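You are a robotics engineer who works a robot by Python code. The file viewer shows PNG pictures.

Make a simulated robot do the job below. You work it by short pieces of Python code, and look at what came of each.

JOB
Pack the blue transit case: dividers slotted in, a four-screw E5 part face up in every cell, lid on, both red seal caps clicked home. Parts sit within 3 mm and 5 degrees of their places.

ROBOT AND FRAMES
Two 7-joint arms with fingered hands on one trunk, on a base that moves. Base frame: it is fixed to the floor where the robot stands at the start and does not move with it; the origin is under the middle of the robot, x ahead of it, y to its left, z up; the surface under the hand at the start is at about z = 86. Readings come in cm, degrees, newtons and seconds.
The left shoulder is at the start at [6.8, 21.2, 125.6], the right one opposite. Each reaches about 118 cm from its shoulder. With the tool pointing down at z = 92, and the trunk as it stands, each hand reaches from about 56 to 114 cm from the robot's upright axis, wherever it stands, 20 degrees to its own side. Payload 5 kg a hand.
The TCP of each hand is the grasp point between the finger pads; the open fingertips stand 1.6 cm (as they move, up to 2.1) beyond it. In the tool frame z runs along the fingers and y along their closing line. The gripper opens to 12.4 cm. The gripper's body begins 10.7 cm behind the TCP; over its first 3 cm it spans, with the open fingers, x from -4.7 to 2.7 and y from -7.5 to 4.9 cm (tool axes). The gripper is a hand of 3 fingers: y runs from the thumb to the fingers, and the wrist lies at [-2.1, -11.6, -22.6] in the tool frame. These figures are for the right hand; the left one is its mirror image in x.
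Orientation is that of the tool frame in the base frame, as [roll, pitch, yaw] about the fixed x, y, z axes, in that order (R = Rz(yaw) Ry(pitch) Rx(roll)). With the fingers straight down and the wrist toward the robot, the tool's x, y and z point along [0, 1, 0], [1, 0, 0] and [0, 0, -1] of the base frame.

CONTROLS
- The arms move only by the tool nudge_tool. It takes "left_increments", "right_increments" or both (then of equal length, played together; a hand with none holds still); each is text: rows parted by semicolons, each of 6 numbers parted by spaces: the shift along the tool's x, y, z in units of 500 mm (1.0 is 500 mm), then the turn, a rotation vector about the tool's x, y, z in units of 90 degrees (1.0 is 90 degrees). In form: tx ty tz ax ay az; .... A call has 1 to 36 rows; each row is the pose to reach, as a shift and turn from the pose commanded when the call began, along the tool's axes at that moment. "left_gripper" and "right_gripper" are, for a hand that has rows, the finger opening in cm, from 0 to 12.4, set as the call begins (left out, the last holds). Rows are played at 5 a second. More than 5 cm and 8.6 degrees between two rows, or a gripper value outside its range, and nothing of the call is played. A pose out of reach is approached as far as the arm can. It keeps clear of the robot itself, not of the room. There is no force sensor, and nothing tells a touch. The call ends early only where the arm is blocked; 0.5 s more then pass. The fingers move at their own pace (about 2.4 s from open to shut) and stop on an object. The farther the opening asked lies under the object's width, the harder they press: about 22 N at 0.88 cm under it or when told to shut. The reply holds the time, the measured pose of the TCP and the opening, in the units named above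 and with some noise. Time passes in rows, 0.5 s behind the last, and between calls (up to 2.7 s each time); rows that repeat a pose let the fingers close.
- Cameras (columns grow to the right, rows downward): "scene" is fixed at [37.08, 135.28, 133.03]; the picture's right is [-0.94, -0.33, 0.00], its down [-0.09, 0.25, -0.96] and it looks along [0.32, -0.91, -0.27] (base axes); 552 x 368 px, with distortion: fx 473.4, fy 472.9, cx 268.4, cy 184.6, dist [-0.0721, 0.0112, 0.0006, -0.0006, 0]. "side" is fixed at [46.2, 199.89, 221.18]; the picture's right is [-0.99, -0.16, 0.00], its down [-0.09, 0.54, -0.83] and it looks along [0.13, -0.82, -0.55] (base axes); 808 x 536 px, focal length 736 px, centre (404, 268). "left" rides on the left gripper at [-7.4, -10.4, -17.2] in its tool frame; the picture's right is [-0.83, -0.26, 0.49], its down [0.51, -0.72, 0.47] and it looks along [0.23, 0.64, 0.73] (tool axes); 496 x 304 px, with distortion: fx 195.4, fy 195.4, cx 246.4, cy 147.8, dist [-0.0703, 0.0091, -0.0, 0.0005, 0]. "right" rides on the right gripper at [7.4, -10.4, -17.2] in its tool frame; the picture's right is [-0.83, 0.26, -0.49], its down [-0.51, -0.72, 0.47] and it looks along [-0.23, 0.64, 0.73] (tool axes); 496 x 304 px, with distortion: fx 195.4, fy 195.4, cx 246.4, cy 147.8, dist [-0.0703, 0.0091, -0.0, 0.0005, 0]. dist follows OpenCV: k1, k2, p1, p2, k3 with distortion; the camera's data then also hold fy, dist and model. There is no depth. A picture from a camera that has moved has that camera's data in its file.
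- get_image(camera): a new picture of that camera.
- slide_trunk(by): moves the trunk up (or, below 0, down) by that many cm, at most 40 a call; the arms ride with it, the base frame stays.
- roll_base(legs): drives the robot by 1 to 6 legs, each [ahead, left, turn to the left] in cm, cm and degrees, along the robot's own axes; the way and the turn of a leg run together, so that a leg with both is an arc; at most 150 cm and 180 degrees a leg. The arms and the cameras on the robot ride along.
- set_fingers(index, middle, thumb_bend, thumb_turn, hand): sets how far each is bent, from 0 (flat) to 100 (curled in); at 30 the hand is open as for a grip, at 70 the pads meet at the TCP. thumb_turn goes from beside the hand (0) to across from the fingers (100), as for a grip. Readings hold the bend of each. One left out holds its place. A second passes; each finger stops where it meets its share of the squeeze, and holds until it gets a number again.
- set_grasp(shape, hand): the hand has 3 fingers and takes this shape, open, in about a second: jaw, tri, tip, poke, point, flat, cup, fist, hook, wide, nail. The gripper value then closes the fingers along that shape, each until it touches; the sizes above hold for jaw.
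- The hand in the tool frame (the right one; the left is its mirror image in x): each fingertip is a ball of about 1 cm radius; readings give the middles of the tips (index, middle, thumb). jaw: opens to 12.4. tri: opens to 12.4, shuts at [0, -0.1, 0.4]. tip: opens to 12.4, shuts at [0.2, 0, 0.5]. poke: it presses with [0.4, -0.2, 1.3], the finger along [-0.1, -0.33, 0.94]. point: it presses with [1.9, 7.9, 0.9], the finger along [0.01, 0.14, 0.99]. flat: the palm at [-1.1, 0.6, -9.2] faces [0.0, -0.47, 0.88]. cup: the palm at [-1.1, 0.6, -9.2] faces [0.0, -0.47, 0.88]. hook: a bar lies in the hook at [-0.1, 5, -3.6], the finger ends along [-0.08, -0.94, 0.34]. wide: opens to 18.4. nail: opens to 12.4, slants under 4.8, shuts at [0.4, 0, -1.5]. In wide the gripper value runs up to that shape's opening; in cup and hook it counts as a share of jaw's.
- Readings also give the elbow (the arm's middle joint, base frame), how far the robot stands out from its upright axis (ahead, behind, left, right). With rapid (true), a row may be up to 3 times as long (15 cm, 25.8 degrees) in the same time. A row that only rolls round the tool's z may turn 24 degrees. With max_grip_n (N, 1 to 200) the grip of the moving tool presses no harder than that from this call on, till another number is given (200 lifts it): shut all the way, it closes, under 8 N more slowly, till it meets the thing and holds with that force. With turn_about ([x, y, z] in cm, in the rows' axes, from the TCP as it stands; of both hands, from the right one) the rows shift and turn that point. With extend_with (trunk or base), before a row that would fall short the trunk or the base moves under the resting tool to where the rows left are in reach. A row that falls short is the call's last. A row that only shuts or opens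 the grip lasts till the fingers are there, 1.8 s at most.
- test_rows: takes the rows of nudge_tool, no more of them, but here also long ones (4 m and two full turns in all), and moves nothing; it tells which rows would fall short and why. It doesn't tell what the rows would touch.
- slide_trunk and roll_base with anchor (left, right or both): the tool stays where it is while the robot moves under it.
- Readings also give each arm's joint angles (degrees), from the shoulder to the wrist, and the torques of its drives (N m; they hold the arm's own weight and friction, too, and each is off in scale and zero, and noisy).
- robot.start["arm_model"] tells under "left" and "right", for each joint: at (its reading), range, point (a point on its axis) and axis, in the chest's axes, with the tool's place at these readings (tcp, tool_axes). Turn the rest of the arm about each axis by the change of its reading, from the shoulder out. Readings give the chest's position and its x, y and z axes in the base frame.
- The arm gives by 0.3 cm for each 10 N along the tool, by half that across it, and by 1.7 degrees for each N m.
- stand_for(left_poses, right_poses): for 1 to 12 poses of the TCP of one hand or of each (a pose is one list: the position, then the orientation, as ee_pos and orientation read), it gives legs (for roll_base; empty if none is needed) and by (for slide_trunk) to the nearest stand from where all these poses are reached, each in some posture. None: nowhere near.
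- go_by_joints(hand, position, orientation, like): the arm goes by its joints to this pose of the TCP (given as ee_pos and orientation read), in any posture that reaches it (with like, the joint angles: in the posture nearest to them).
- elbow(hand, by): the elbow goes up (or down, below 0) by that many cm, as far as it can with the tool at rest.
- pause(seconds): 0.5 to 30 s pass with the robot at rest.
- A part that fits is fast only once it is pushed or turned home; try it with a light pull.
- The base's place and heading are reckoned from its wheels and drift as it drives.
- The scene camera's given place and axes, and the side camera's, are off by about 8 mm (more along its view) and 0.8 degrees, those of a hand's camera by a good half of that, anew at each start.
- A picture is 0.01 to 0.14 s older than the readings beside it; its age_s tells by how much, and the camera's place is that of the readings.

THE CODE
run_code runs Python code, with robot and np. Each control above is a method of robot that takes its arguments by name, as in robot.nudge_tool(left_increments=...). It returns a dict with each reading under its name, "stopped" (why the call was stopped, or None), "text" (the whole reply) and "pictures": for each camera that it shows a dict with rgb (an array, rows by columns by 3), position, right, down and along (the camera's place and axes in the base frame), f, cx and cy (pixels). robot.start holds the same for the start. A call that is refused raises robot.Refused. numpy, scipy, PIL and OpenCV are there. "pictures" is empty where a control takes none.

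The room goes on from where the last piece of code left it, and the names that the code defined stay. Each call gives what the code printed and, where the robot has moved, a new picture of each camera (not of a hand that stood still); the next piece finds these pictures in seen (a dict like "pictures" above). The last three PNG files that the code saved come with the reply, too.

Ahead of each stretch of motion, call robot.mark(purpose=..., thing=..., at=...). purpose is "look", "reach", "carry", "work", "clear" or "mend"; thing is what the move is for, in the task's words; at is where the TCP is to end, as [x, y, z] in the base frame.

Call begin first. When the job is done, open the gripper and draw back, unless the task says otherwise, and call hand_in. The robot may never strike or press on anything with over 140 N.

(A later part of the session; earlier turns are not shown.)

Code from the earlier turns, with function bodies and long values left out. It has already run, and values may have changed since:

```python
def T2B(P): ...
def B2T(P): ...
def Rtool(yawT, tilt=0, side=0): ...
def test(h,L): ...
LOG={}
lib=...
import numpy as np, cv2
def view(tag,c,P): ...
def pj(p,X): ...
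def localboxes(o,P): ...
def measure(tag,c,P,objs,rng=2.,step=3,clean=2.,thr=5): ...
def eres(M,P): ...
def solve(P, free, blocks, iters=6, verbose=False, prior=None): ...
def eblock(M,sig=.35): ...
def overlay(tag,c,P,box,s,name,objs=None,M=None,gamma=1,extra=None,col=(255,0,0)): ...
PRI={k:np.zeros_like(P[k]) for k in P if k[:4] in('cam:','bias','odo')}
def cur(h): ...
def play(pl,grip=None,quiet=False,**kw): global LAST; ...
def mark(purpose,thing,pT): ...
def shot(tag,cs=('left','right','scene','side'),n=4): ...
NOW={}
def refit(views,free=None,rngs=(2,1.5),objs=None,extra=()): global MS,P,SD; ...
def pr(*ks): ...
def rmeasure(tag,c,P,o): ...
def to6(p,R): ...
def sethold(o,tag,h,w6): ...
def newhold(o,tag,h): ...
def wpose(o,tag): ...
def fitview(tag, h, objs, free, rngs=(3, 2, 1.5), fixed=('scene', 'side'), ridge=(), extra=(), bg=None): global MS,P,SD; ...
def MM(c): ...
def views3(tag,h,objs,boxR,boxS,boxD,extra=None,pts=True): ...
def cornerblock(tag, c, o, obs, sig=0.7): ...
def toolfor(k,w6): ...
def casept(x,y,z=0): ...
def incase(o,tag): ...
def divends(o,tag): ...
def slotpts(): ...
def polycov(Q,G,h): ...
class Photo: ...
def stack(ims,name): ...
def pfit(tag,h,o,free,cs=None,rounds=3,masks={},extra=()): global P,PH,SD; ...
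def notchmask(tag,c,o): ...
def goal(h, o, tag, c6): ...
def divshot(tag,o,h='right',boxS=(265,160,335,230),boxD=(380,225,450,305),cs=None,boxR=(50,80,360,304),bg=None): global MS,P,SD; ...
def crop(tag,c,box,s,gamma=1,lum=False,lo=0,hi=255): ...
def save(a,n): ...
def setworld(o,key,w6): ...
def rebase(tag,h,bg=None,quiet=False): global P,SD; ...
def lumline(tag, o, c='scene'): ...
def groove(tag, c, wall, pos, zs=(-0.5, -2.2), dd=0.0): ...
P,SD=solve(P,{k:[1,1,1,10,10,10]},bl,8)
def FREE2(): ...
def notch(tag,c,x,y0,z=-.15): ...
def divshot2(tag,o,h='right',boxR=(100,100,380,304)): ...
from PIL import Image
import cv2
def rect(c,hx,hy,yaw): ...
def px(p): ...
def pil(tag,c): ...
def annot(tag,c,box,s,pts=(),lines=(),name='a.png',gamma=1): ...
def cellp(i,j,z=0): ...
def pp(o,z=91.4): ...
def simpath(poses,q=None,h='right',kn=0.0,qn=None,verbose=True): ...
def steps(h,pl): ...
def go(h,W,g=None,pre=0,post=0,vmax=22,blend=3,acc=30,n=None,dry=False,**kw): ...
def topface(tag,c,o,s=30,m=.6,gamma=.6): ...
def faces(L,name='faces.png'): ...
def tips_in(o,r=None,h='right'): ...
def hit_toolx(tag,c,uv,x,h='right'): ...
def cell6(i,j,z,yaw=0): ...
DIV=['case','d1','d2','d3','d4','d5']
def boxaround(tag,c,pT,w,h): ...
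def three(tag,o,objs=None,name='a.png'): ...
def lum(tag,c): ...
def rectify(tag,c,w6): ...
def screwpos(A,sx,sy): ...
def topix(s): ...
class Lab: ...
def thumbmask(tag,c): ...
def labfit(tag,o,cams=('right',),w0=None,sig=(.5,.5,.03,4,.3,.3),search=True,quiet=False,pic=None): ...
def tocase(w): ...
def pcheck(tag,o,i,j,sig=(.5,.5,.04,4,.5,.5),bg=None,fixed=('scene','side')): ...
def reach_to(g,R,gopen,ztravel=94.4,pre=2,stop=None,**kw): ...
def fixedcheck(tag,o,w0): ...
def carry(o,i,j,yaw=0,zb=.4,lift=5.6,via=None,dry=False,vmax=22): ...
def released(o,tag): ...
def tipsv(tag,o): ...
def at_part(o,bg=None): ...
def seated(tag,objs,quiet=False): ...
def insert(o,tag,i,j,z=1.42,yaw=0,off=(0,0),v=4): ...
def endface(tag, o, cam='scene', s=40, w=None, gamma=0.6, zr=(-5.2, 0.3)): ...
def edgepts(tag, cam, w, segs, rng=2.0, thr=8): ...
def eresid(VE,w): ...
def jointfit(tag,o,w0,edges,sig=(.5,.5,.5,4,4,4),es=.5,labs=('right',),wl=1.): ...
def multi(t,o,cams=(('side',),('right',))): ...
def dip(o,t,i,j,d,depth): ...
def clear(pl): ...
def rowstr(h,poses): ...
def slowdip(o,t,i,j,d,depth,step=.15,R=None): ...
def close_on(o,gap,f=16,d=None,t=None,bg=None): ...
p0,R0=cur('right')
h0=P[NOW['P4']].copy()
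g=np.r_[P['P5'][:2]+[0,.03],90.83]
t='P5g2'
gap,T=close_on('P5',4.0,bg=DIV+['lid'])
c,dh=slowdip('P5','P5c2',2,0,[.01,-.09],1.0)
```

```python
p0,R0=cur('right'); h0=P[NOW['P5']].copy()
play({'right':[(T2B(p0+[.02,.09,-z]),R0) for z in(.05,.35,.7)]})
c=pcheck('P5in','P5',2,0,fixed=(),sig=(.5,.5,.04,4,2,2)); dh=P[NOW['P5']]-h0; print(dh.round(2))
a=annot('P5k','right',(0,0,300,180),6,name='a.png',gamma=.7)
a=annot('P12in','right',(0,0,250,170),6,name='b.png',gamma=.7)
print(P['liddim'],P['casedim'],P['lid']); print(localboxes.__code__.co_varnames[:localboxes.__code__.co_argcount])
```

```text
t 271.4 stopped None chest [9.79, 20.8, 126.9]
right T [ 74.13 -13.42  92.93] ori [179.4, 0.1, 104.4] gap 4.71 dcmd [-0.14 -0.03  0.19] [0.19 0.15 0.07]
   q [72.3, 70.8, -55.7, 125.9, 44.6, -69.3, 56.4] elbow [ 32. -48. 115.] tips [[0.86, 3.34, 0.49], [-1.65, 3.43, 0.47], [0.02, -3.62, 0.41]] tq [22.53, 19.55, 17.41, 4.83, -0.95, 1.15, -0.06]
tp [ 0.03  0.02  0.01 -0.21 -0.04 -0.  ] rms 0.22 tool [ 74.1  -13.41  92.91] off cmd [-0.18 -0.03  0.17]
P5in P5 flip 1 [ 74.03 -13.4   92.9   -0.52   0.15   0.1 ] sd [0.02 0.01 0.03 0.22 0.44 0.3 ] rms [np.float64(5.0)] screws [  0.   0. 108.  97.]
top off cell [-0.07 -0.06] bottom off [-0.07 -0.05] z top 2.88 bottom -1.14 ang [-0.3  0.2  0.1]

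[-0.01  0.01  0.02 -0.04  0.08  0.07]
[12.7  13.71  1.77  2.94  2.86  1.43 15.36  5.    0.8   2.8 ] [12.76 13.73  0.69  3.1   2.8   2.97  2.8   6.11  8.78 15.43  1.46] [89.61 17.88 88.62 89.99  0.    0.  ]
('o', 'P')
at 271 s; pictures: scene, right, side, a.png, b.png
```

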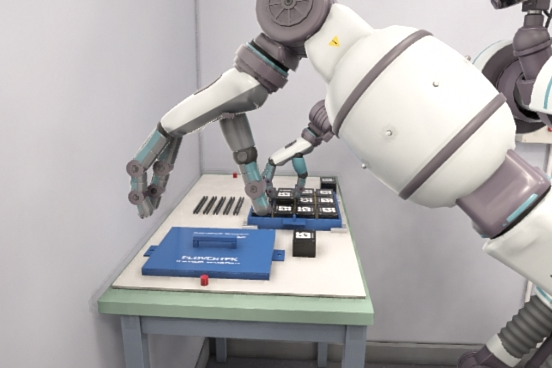

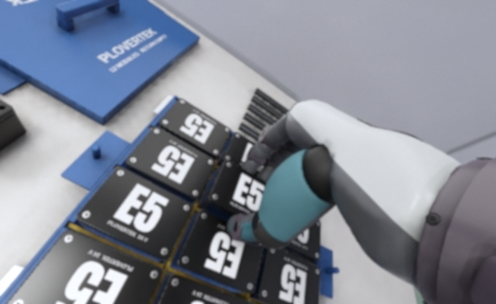

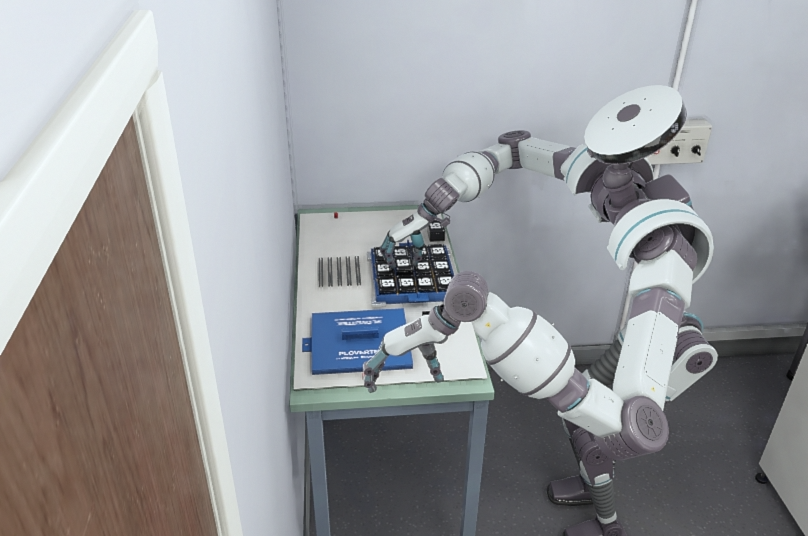

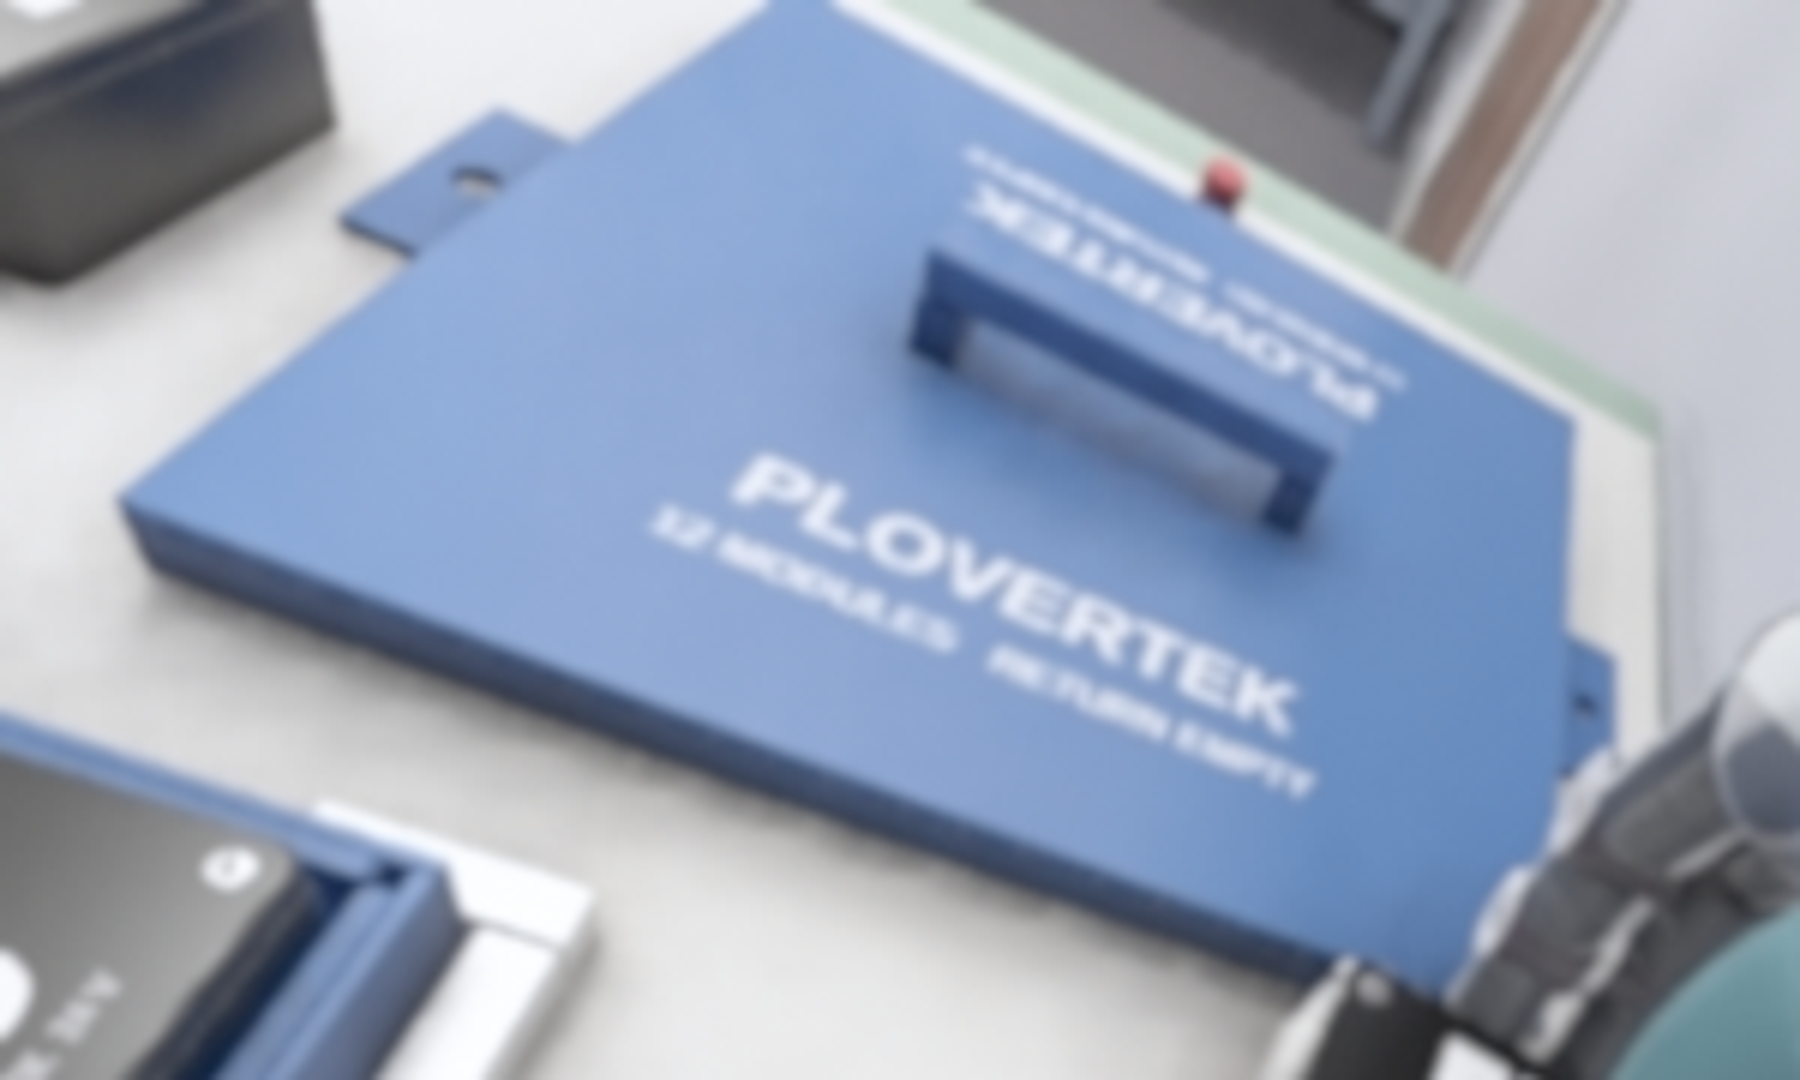

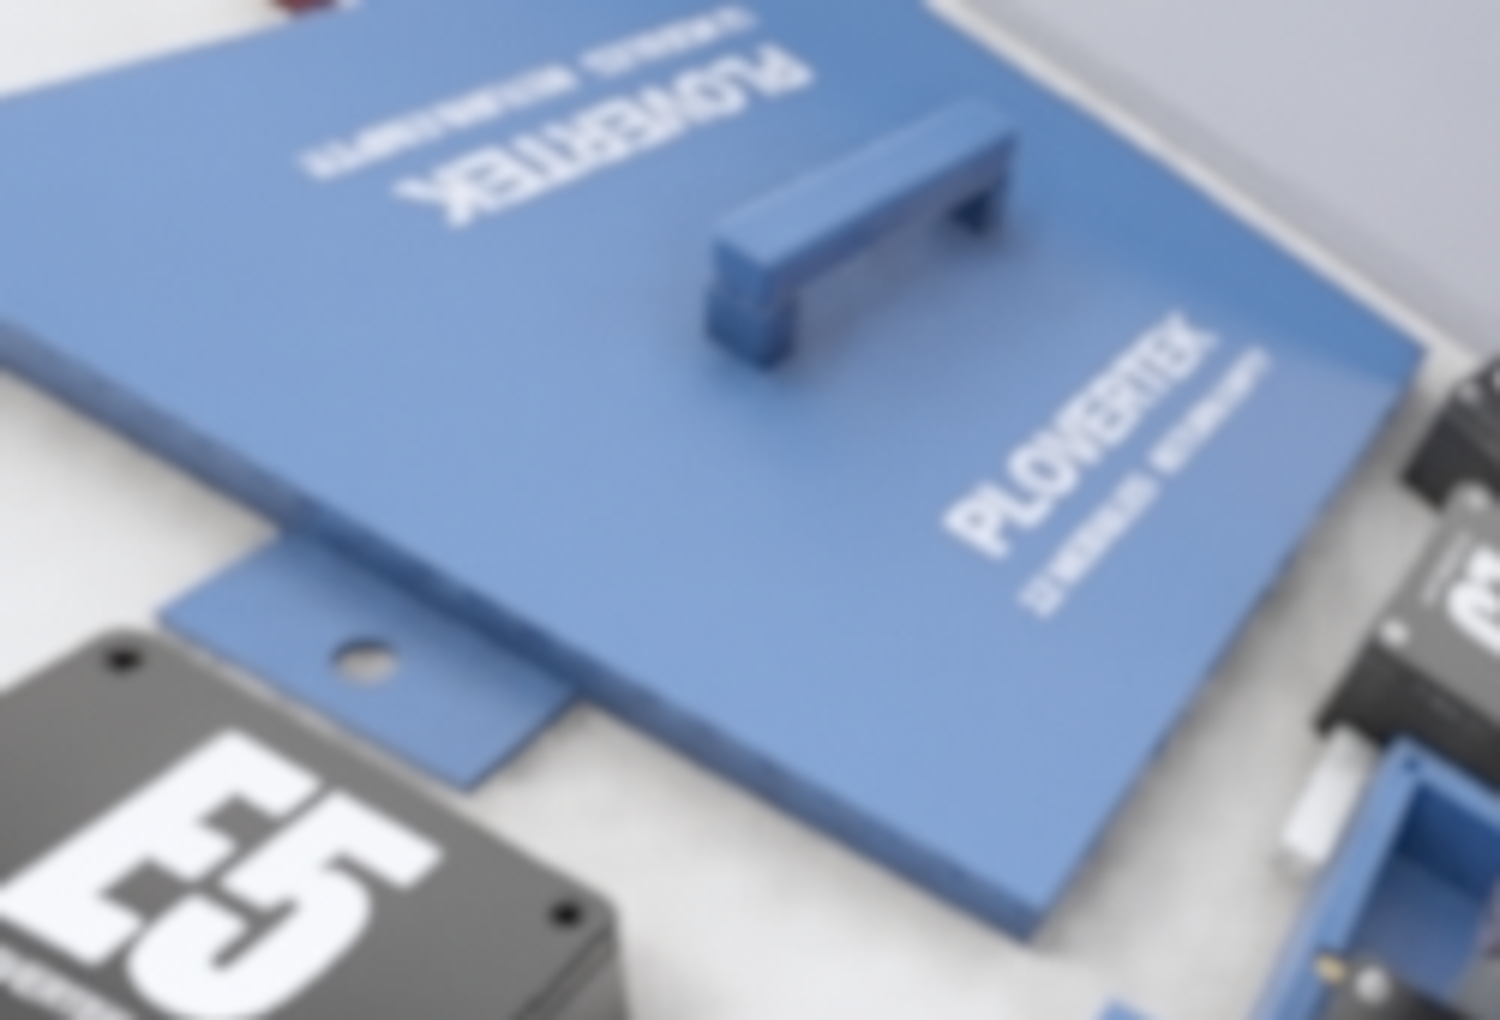

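```python
faces([[('P5c','right','P3'),('P6c','right','P1'),('P14c','right','P12'),('P4g2','right','P6'),('P13c','right','P8'),('P8g2','right','P11')],
       [('P12c','right','P13'),('P10g2','right','P13'),('P8in','right','P10'),('P12g','right','P10'),('P4c','right','P9'),('P9k','right','P9')],
       [('P4g2','right','P14'),('P14k','right','P14'),('d1l','right','P4'),('d4h','right','P5'),('P12in','right','P2'),('P9k','right','P7')]])
im=Image.open('faces.png'); im.resize((int(im.width*1.5),int(im.height*1.5)),Image.BICUBIC).save('faces.png')
LV=['P12c','P12in','P5k','P14c','P9c','P4c','P4k','P5c','P6c','P6k']
for it in range(2):
    Ms=[measure(t,'right',P,['lid'],rng=1.5) for t in LV]+[measure('P5in',c,P,['lid'],rng=1.5) for c in('scene','side')]
    P,SD=solve(P,{'lid':[.2,.2,.1,.5,.001,.001],'liddim':[.1,.1,.1,.1,.1,.1,.001,.2,.1,.2]},[eblock(m) for m in Ms],4)
print(P['lid'],P['liddim'],[eres(m,P).std().round(2) for m in Ms]); print(localboxes('lid',P)); print(localboxes('case',P))
overlay('P5k','right',P,(0,0,300,180),6,'a.png',gamma=.7)
```

```text
Traceback (most recent call last):
  File "code164", line 8, in <module>
    P,SD=solve(P,{'lid':[.2,.2,.1,.5,.001,.001],'liddim':[.1,.1,.1,.1,.1,.1,.001,.2,.1,.2]},[eblock(m) for m in Ms],4)
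                                                                                             ~~~~~~^^^
TypeError: 'NoneType' object is not subscriptable
at 271 s; pictures: faces.png
```

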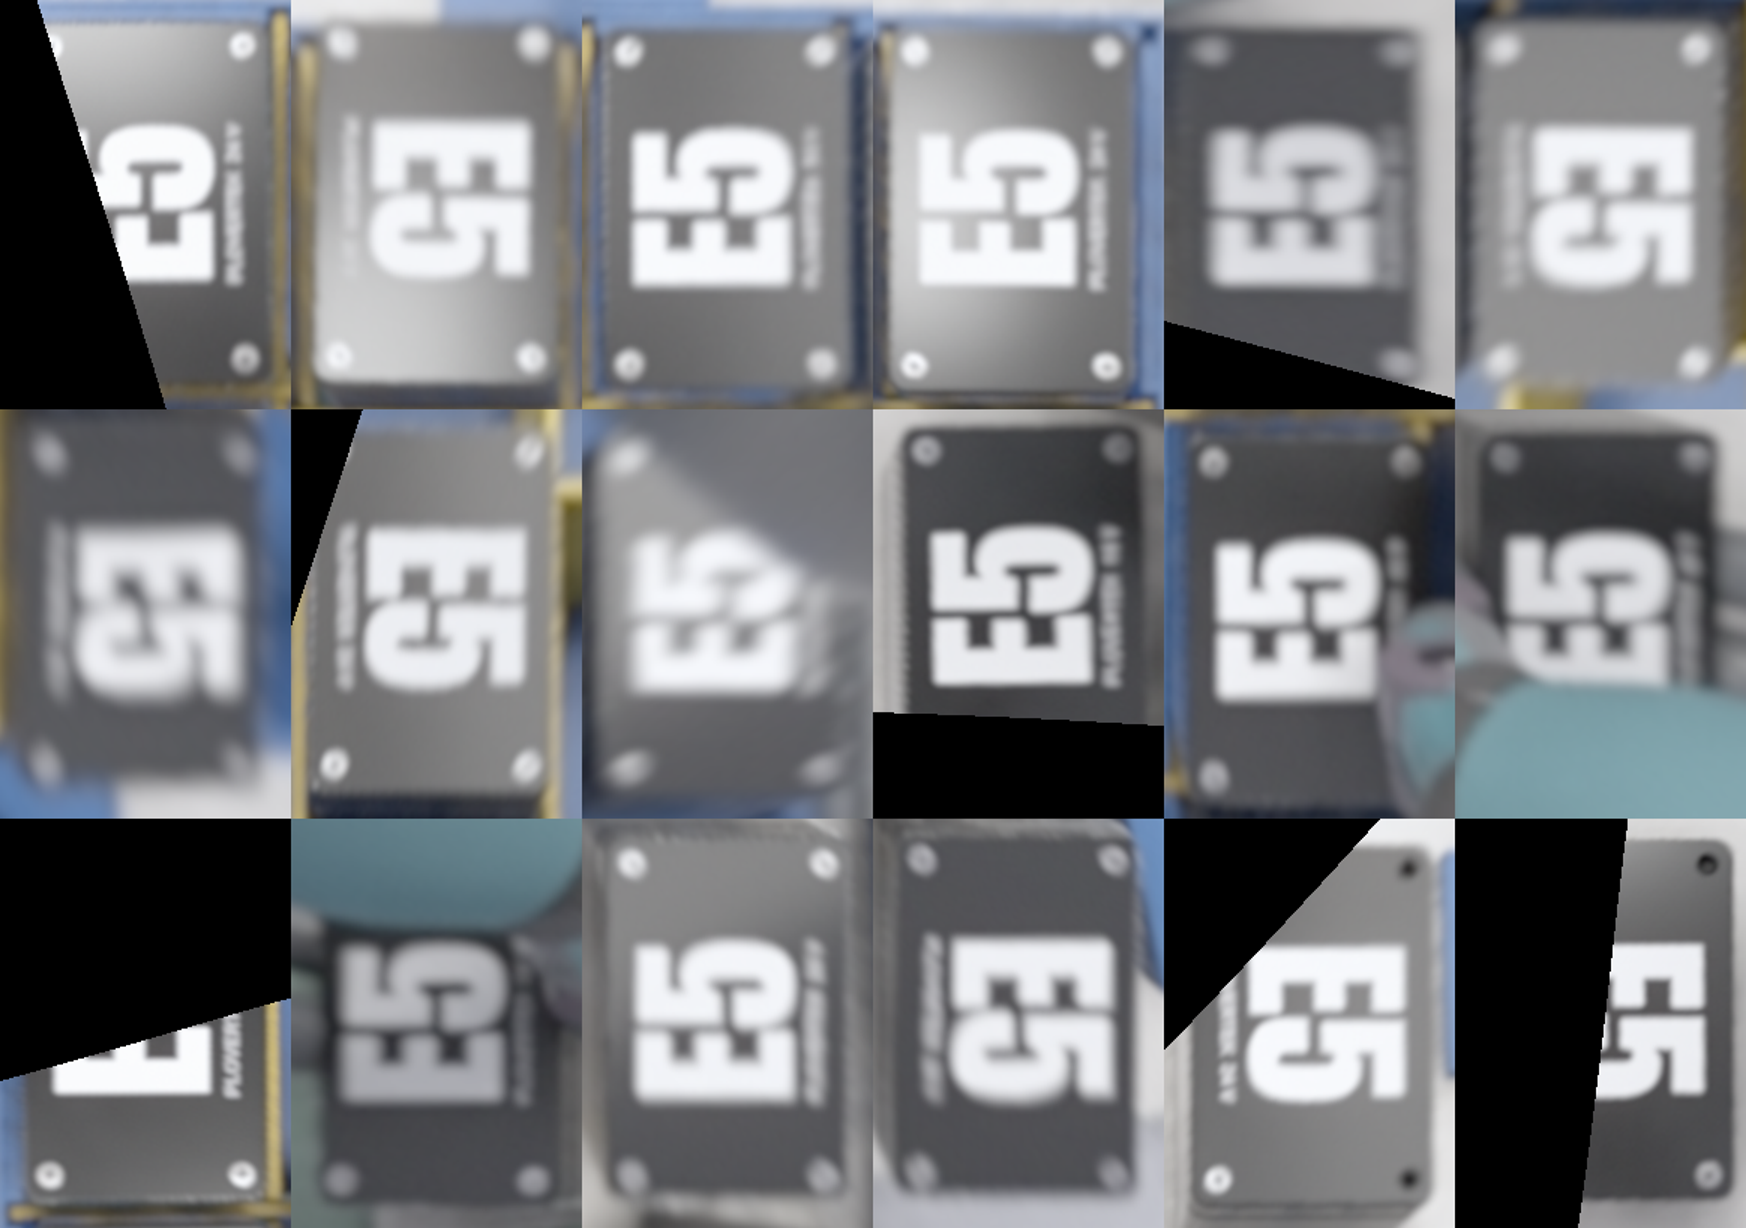

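```python
names=[k for k,v in globals().items() if callable(v) and getattr(v,'__module__',None) in ('__main__',None,'builtins') and not k.startswith('_') and hasattr(v,'__code__')]
print(lib[:0]); 
import re
t='P5in'
Image.fromarray(cv2.resize(LOG[t]['right']['rgb'],None,fx=3,fy=3,interpolation=cv2.INTER_CUBIC)).save('a.png')
annot(t,'side',(270,190,570,360),5,name='b.png',gamma=.8)
annot(t,'scene',(130,110,400,280),5,name='c.png',gamma=.8)
print(localboxes('lid',P)); print(localboxes('case',P)); print(cur('right')[0], tocase(wpose('P5',t)))
```

```text
[((np.float64(-12.701708592638596), np.float64(-13.706072788541137), np.float64(-1.7677925899014082)), (np.float64(12.701708592638596), np.float64(13.706072788541137), 0)), ((np.float64(-2.937933243228247), np.float64(13.706072788541137), np.float64(-1.7677925899014082)), (np.float64(2.937933243228247), np.float64(16.564596708938602), np.float64(-1.4302156899340623))), ((np.float64(-2.937933243228247), np.float64(-16.564596708938602), np.float64(-1.7677925899014082)), (np.float64(2.937933243228247), np.float64(-13.706072788541137), np.float64(-1.4302156899340623))), ((np.float64(-0.8), np.float64(-5.0), np.float64(1.7999999999999998)), (np.float64(0.8), np.float64(5.0), np.float64(2.8)))]
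[((np.float64(-12.763081777933944), np.float64(-13.73192609857098), np.float64(-3.1)), (np.float64(-12.06811919354228), np.float64(13.73192609857098), 0)), ((np.float64(12.06811919354228), np.float64(-13.73192609857098), np.float64(-3.1)), (np.float64(12.763081777933944), np.float64(13.73192609857098), 0)), ((np.float64(-12.763081777933944), np.float64(-13.73192609857098), np.float64(-3.1)), (np.float64(12.763081777933944), np.float64(-13.036963514179316), 0)), ((np.float64(-12.763081777933944), np.float64(13.036963514179316), np.float64(-3.1)), (np.float64(12.763081777933944), np.float64(13.73192609857098), 0)), ((np.float64(-12.763081777933944), np.float64(-13.73192609857098), np.float64(-3.1)), (np.float64(12.763081777933944), np.float64(13.73192609857098), np.float64(-2.8))), ((np.float64(-2.970840626691681), np.float64(13.73192609857098), -0.4), (np.float64(2.970840626691681), np.float64(16.527560531000137), 0)), ((np.float64(-2.970840626691681), np.float64(-16.527560531000137), -0.4), (np.float64(2.970840626691681), np.float64(-13.73192609857098), 0))]
[ 74.27 -13.39  92.74] [ 2.99 -0.06  2.88 -0.32  0.15  0.1 ]
at 271 s; pictures: a.png, b.png, c.png
```

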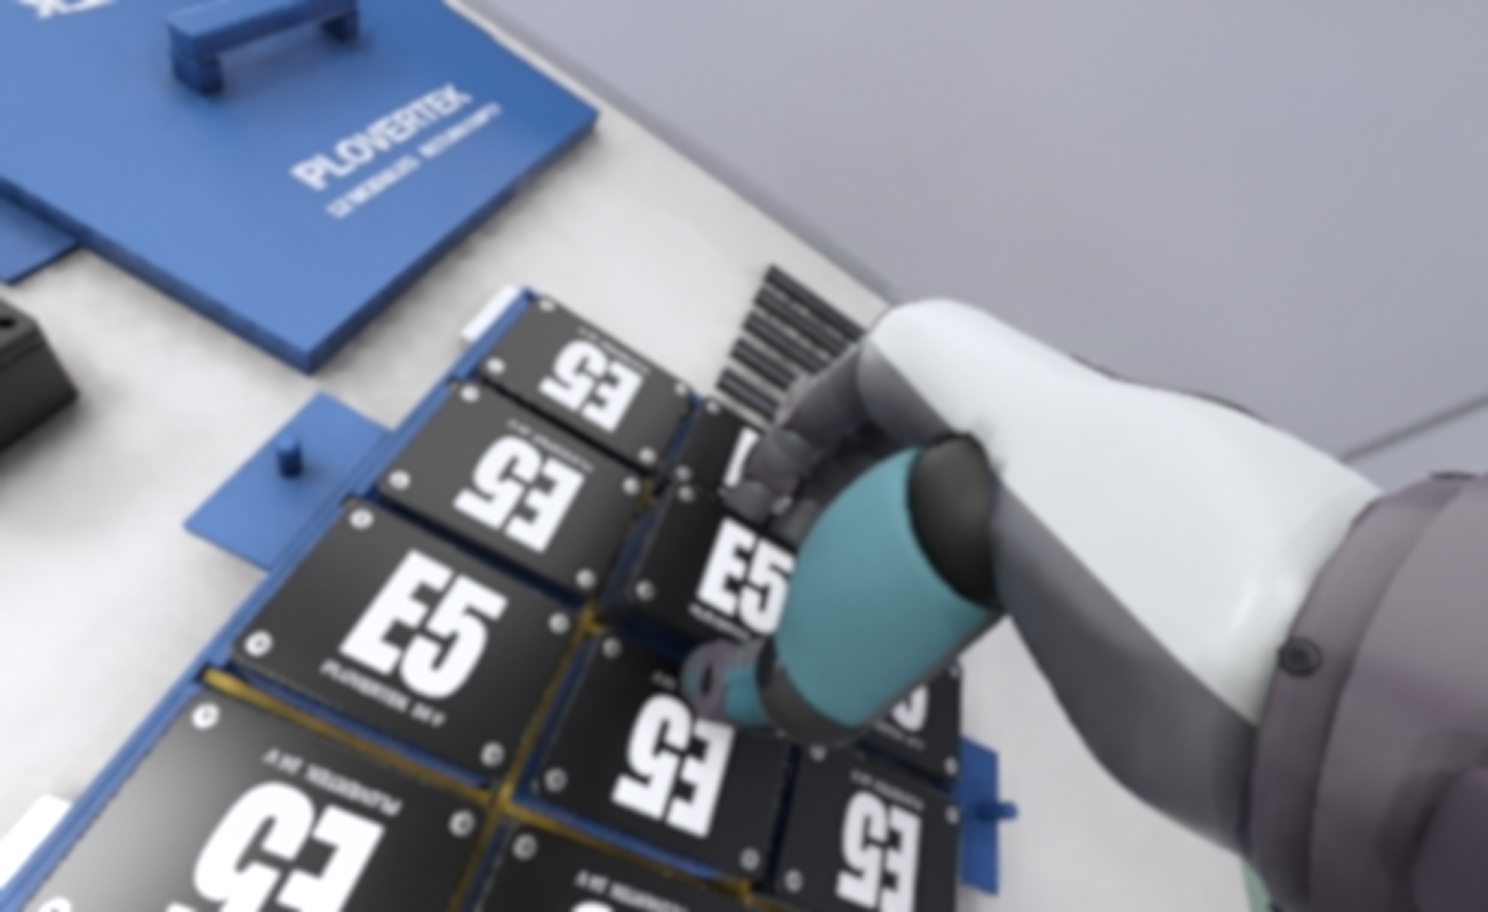

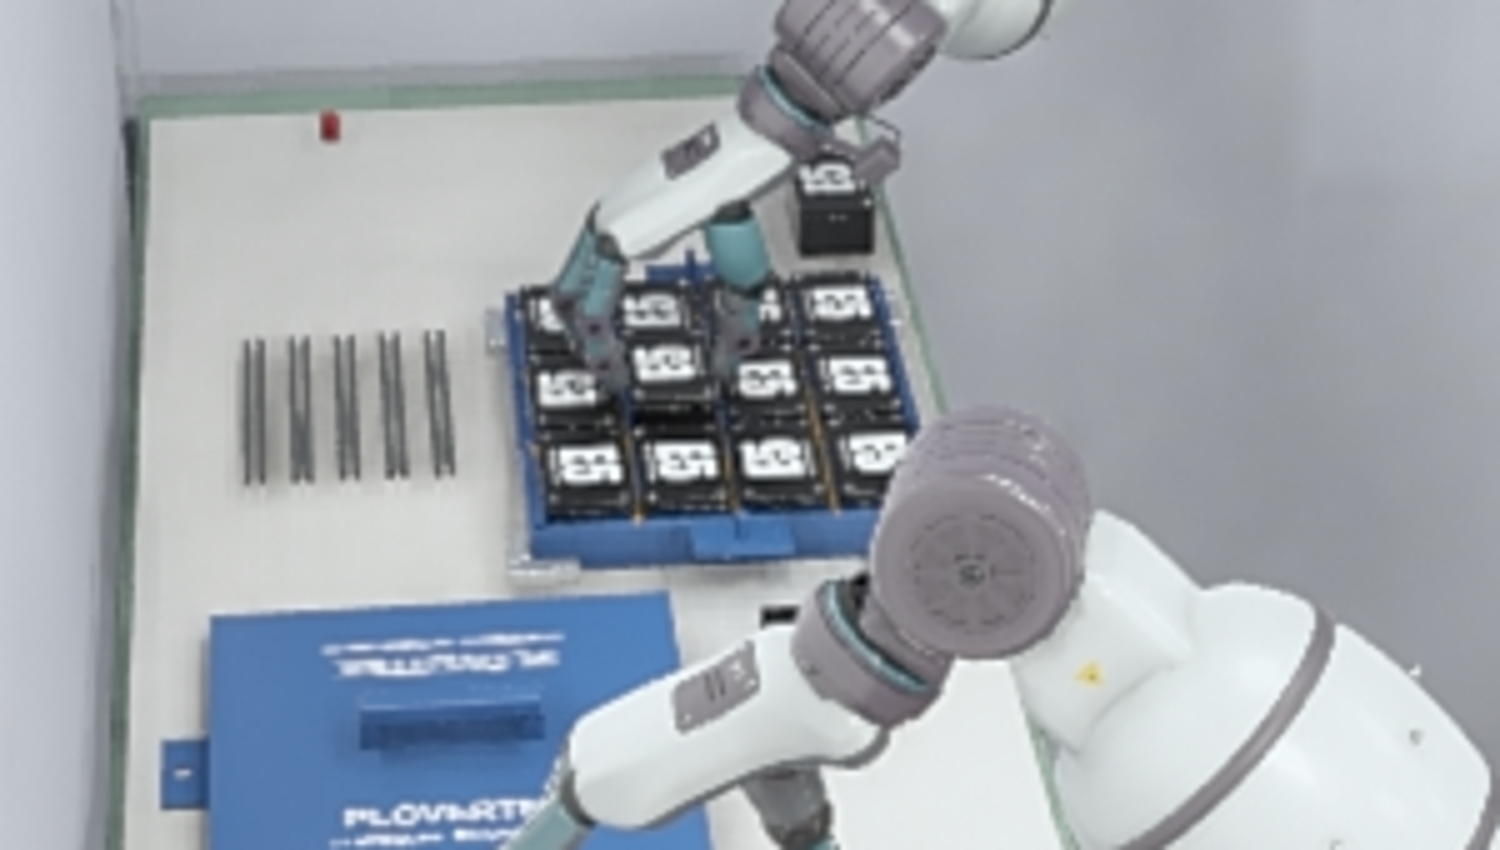

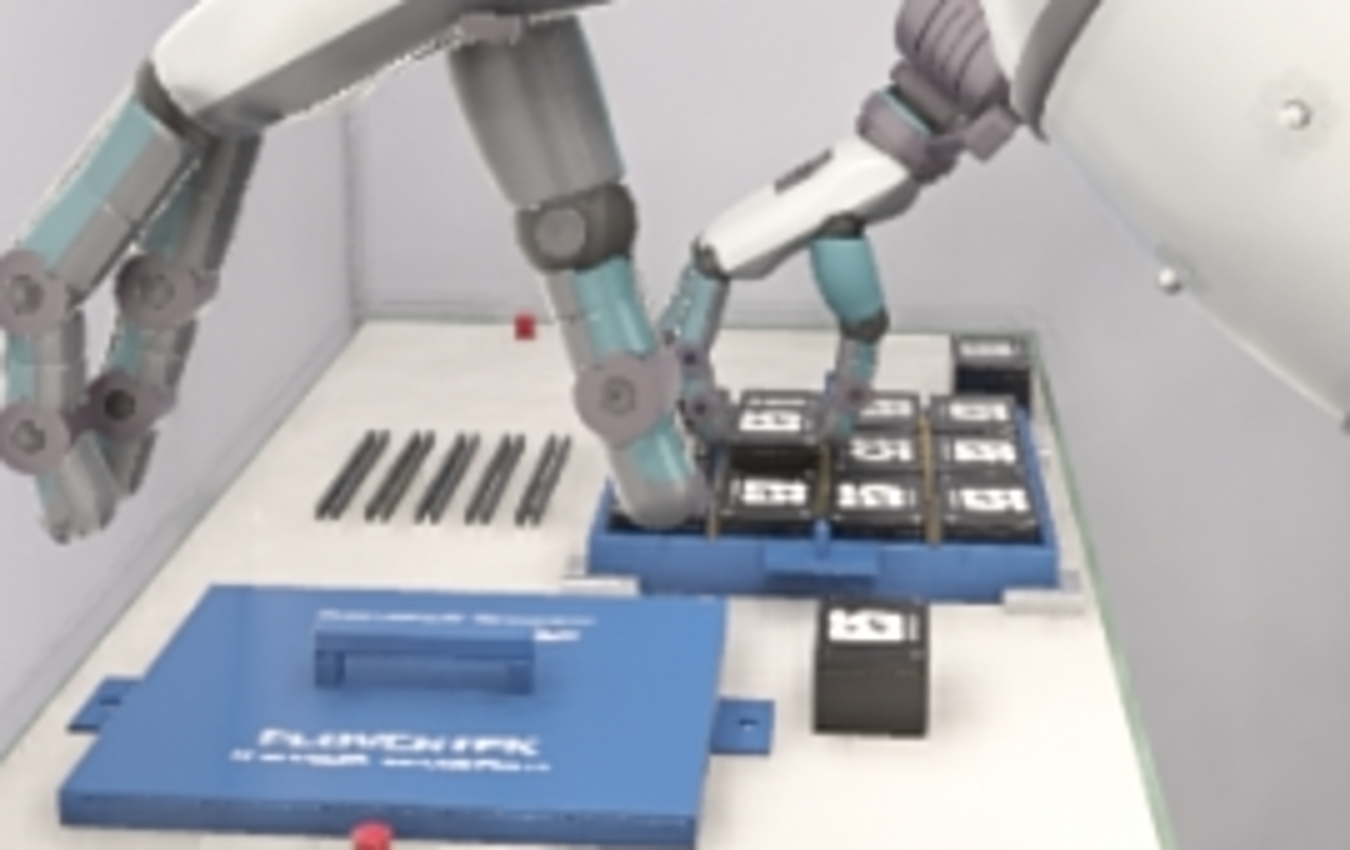

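```python
LV=[(t,'right') for t in ['P12c','P12in','P5k','P14c','P9c','P4c','P4k','P5c','P6c','P5in']]+[('P5in','scene'),('P5in','side'),('P4c','scene'),('P4c','side')]
P2_=dict(P)
for it in range(2):
    Ms=[measure(t,c,P2_,['lid'],rng=2,step=2) for t,c in LV]; Ms=[m for m in Ms if m]
    P2_,S2=solve(P2_,{'lid':[.3,.3,.1,.5,0,0],'liddim':[.1,.1,.05,.1,.1,.1,0,0,0,0]},[eblock(m) for m in Ms],5,prior={'lid':P['lid'],'liddim':P['liddim']})
print(P2_['lid'],P2_['liddim']); print([(m['tag'],m['c'],len(m['uv']),round(float(eres(m,P2_).mean()),2),round(float(eres(m,P2_).std()),2)) for m in Ms])
ims=[]
for t in ['P12c','P5k','P6c']:
    uv=pj(view(t,'right',P),np.array([89.6,17.9,91.]))
    print(t,uv)
a=overlay('P5k','right',P2_,(0,0,330,220),4,'a.png',objs=['lid'])
b=overlay('P12c','right',P2_,(0,0,330,220),4,'b.png',objs=['lid'])
c=overlay('P5in','scene',P2_,(135,215,295,285),9,'c.png',objs=['lid'])
```

```text
[89.59 17.92 88.57 89.93  0.    0.  ] [12.69 13.71  1.77  2.97  2.84  1.43 15.36  5.    0.8   2.8 ]
[('P12c', 'right', 91, -0.12, 0.3), ('P12in', 'right', 54, -0.76, 0.17), ('P5k', 'right', 162, 0.15, 0.26), ('P14c', 'right', 73, -0.17, 0.14), ('P4c', 'right', 30, -0.27, 0.13), ('P4k', 'right', 117, 0.04, 0.29), ('P5c', 'right', 26, -0.35, 0.28), ('P6c', 'right', 40, -0.1, 0.37), ('P5in', 'right', 22, -0.04, 0.29), ('P5in', 'scene', 101, 0.1, 0.14), ('P5in', 'side', 88, 0.07, 0.17), ('P4c', 'scene', 96, 0.17, 0.17), ('P4c', 'side', 86, 0.16, 0.25)]
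P12c [141.65  48.43]
P5k [189.97  59.42]
P6c [297.9  128.56]
at 271 s; pictures: a.png, b.png, c.png
```

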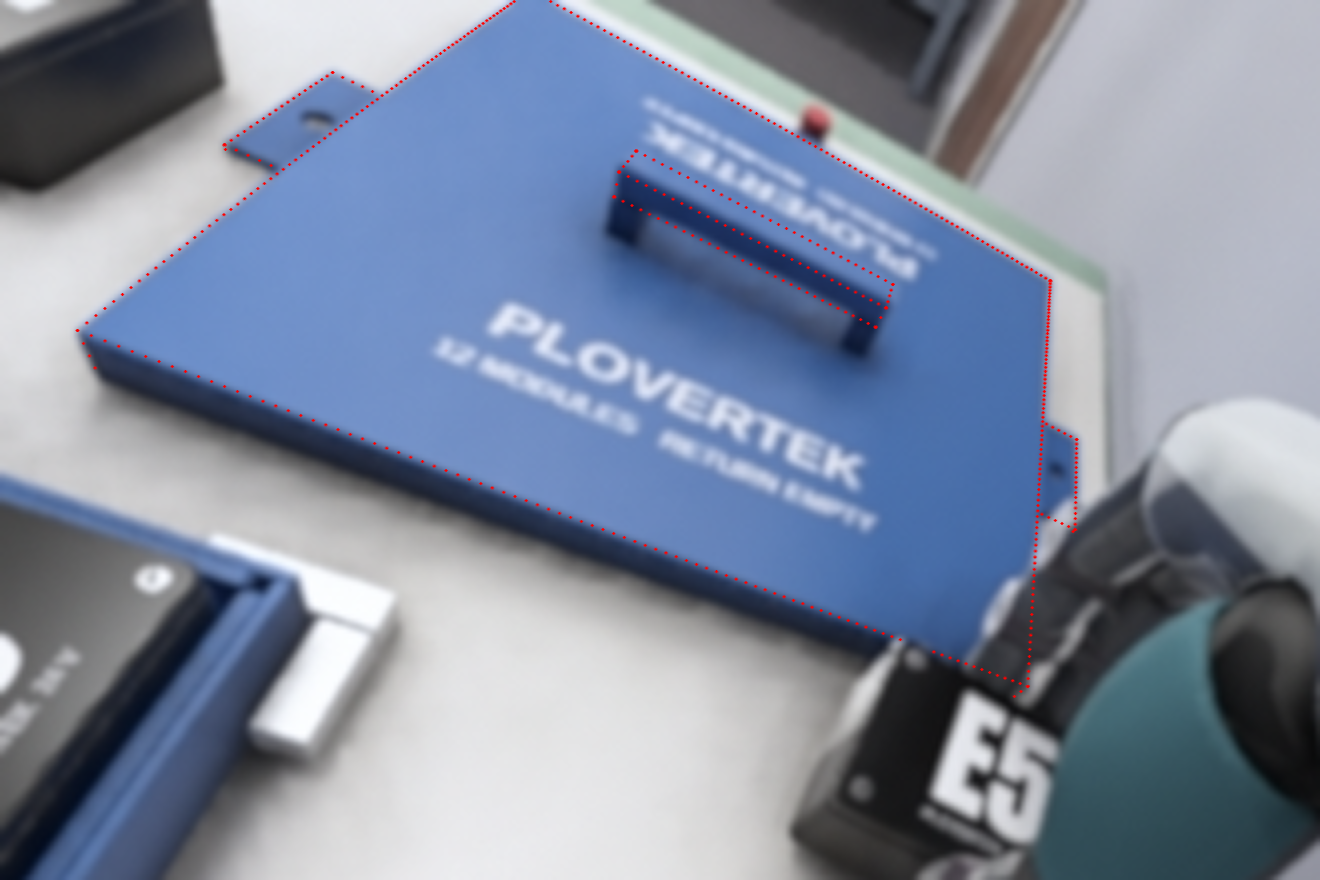

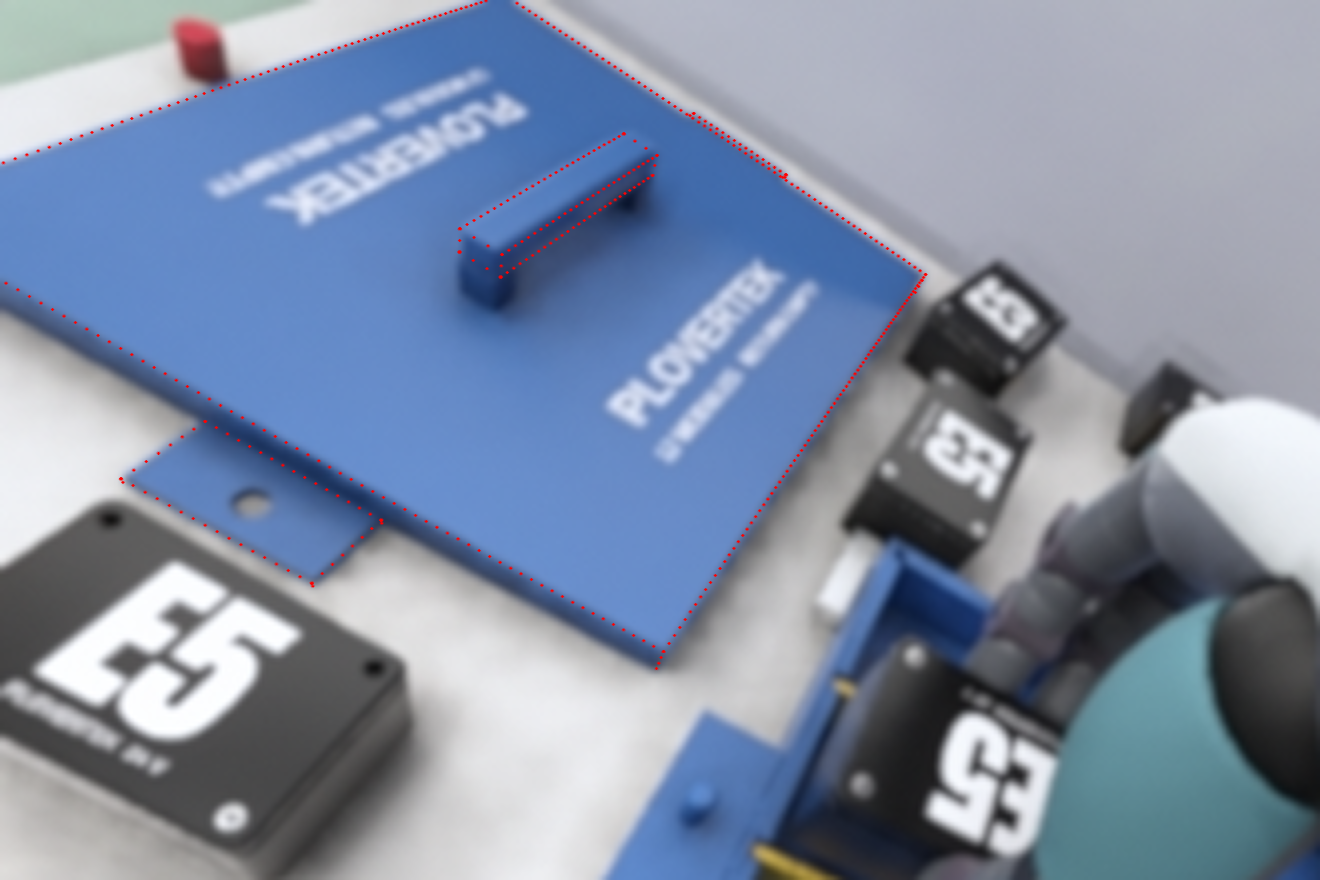

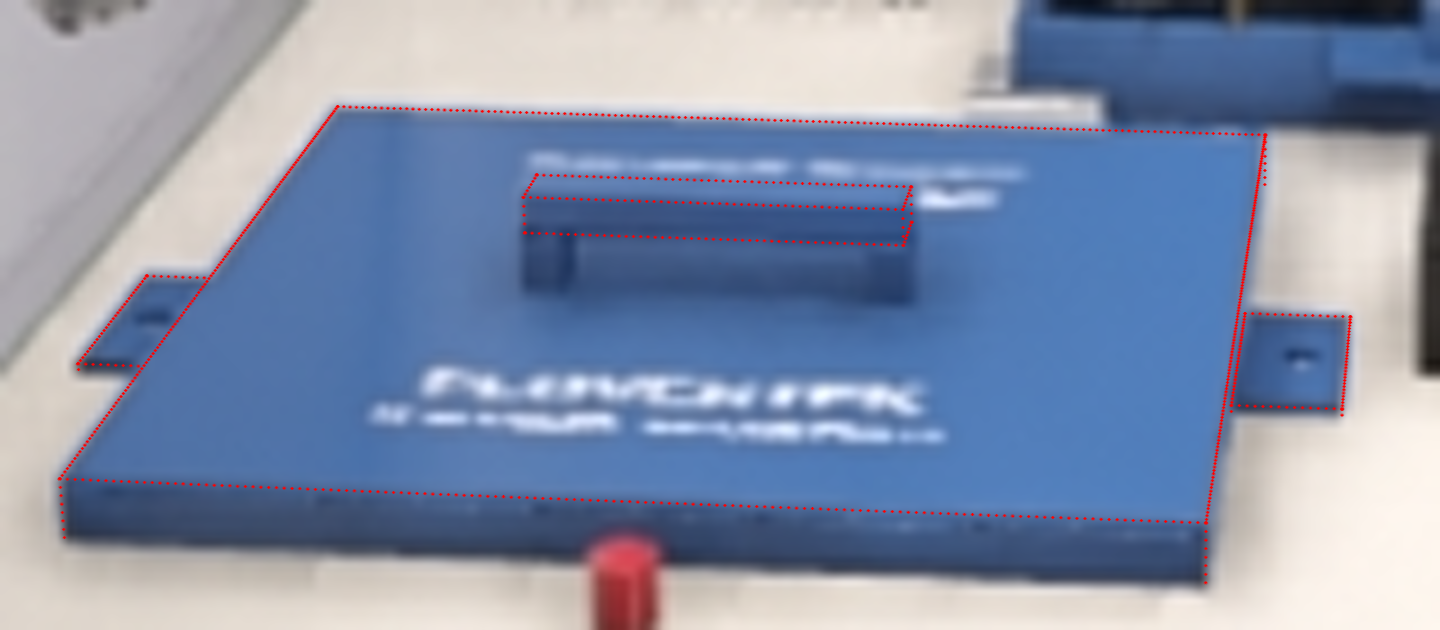

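```python
P['lid']=np.array([89.60,17.90,88.60,89.95,0,0]); PRI['lid']=P['lid'].copy()
RL=Rtool(90); gL=np.array([89.60,17.90,91.35])
gL=gL+B2T(RL.apply([0.12,0,0]))-B2T(np.zeros(3))
print(gL)
seq=[('up',np.r_[74.27,-13.39,95.5],Rtool(0)),('over',np.r_[gL[:2],95.5],RL),('g',gL,RL),('lift',gL+[0,0,7],RL),('case',np.r_[71.04,-13.33,97.5],Rtool(0)),('down',np.r_[71.04,-13.33,94.55],Rtool(0))]
simpath(seq); test('right',[(p,R) for n,p,R in seq])
pl=reach_to(gL,RL,6.1,pre=3,ztravel=95.5,dry=True); clear(pl)
```

```text
[89.48 17.9  91.35]
up [ 75.  71. -55. 126.  48. -71.  55.] err 0.0 elbow [ 32. -48. 116.] min v -48 wrist [ 63. -16. 118.]
over [ 93.  27. -63.  78.  93. -75. -46.] err 0.0 elbow [ 58. -22. 111.] min v -47 wrist [ 92.   6. 118.]
g [ 90.  26. -63.  77.  92. -73. -48.] err 0.0 elbow [ 58. -22. 109.] min v -22 wrist [ 92.   6. 114.]
lift [ 95.  27. -62.  79.  94. -77. -45.] err 0.0 elbow [ 59. -22. 112.] min v -22 wrist [ 92.   6. 121.]
case [ 78.  75. -57. 131.  50. -72.  58.] err 0.0 elbow [ 30. -49. 118.] min v -49 wrist [ 59. -15. 120.]
down [ 75.  75. -59. 130.  47. -69.  59.] err 0.0 elbow [ 30. -49. 117.] min v -49 wrist [ 59. -15. 117.]
every row is in reach
right fingertips at the last pose, as now bent (base frame): [[75.0, 6.9, 94.1], [75.8, 4.5, 94.1], [68.6, 4.3, 94.2]]
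rows 22 [2.9 7.5]
[[ 74.27 -13.39  92.74]
 [ 74.27 -13.39  92.74]
 [ 74.27 -13.39  92.74]
 [ 74.27 -13.39  93.57]
 [ 74.38 -13.17  95.35]
 [ 75.12 -11.65  95.5 ]
 [ 76.12  -9.58  95.5 ]
 [ 77.36  -7.03  95.5 ]
 [ 78.62  -4.44  95.5 ]
 [ 79.88  -1.86  95.5 ]
 [ 81.14   0.73  95.5 ]
 [ 82.39   3.32  95.5 ]
 [ 83.65   5.91  95.5 ]
 [ 84.91   8.5   95.5 ]
 [ 86.17  11.08  95.5 ]
 [ 87.32  13.46  95.5 ]
 [ 88.28  15.44  95.5 ]
 [ 89.06  17.04  95.5 ]
 [ 89.48  17.9   94.36]
 [ 89.48  17.9   92.89]
 [ 89.48  17.9   91.94]
 [ 89.48  17.9   91.35]]
max [  0.   83.6  91.1  26.4  96.6   1.3 -21.7 115.4  92.8 -63.5  56.8]
min [  0.   64.6  82.7 -15.   67.4 -20.3 -47.6 109.   44.  -74.4 -48.4]
at 271 s; pictures: scene, side
```

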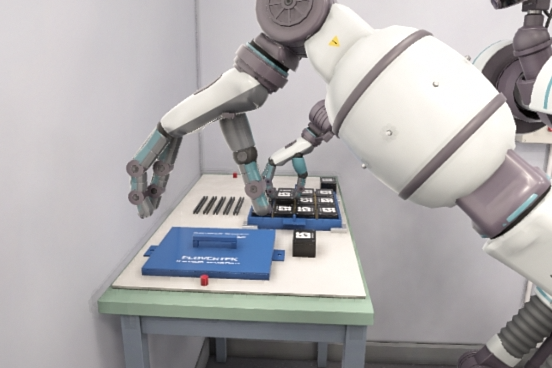

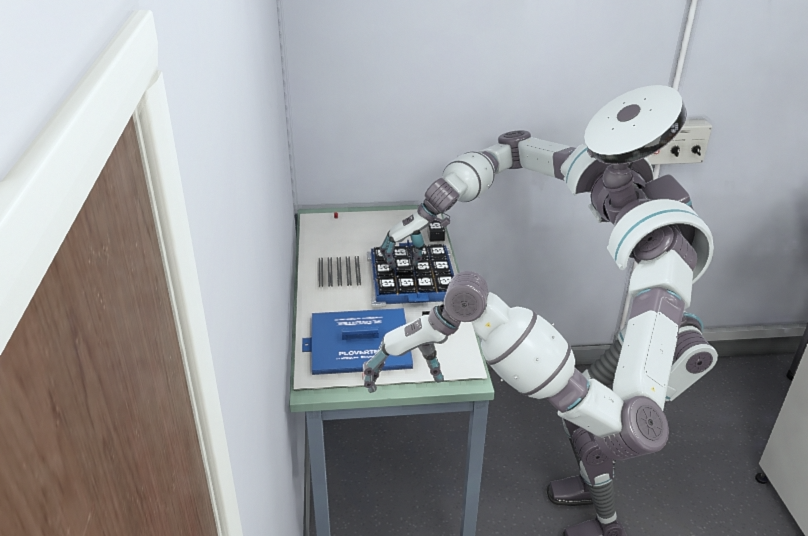

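```python
released('P5','P5in')
mark('reach','lid',gL)
r=reach_to(gL,RL,6.1,pre=3,ztravel=95.5)
shot('Lg'); rebase('Lg','right',bg=['lid'])
for o in ['P5','P4','P14','P9']:
    w0=np.array(wpose(o,'Lg')); w=labfit('Lg',o,cams=('side','scene'),w0=w0,sig=(.3,.3,.5,3,3,3),search=False,quiet=True); print(o,tocase(w).round(2))
annot('Lg','side',(350,230,480,320),11,name='b.png',gamma=.8)
annot('Lg','scene',(240,170,360,240),11,name='c.png',gamma=.8)
overlay('Lg','right',P,(0,0,496,304),3,'a.png',objs=['lid']);
```

```text
rows 22 [2.9 7.5]
t 277.0 stopped None chest [9.8, 20.82, 126.91]
right T [89.64 17.79 91.56] ori [179.9, -0.2, -165.5] gap 6.14 dcmd [ 0.16 -0.11  0.21] [ 0.1  0.2 -0.2]
   q [90.8, 26.5, -63.5, 76.6, 92.2, -73.0, -48.3] elbow [ 58. -22. 109.] tips [[0.91, 4.14, 0.5], [-1.58, 4.15, 0.49], [-0.02, -4.15, 0.39]] tq [42.23, 2.82, 16.61, 6.96, 0.86, 1.2, 0.0]
tp [ 0.04  0.04 -0.    0.05  0.1  -0.04] rms 0.17 tool [89.69 17.8  91.51] off cmd [ 0.21 -0.1   0.16]
P5 [ 3.02  0.1   1.25 -0.02 -1.57  0.3 ]
P4 [-2.95  0.01  1.24  0.33 -2.03  0.38]
P14 [  9.22  -0.04   1.22 179.27   0.99  -0.73]
P9 [-9.01  0.13  1.31  0.04 -1.73 -0.14]
at 277 s; pictures: scene, right, side, b.png, c.png, a.png
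```

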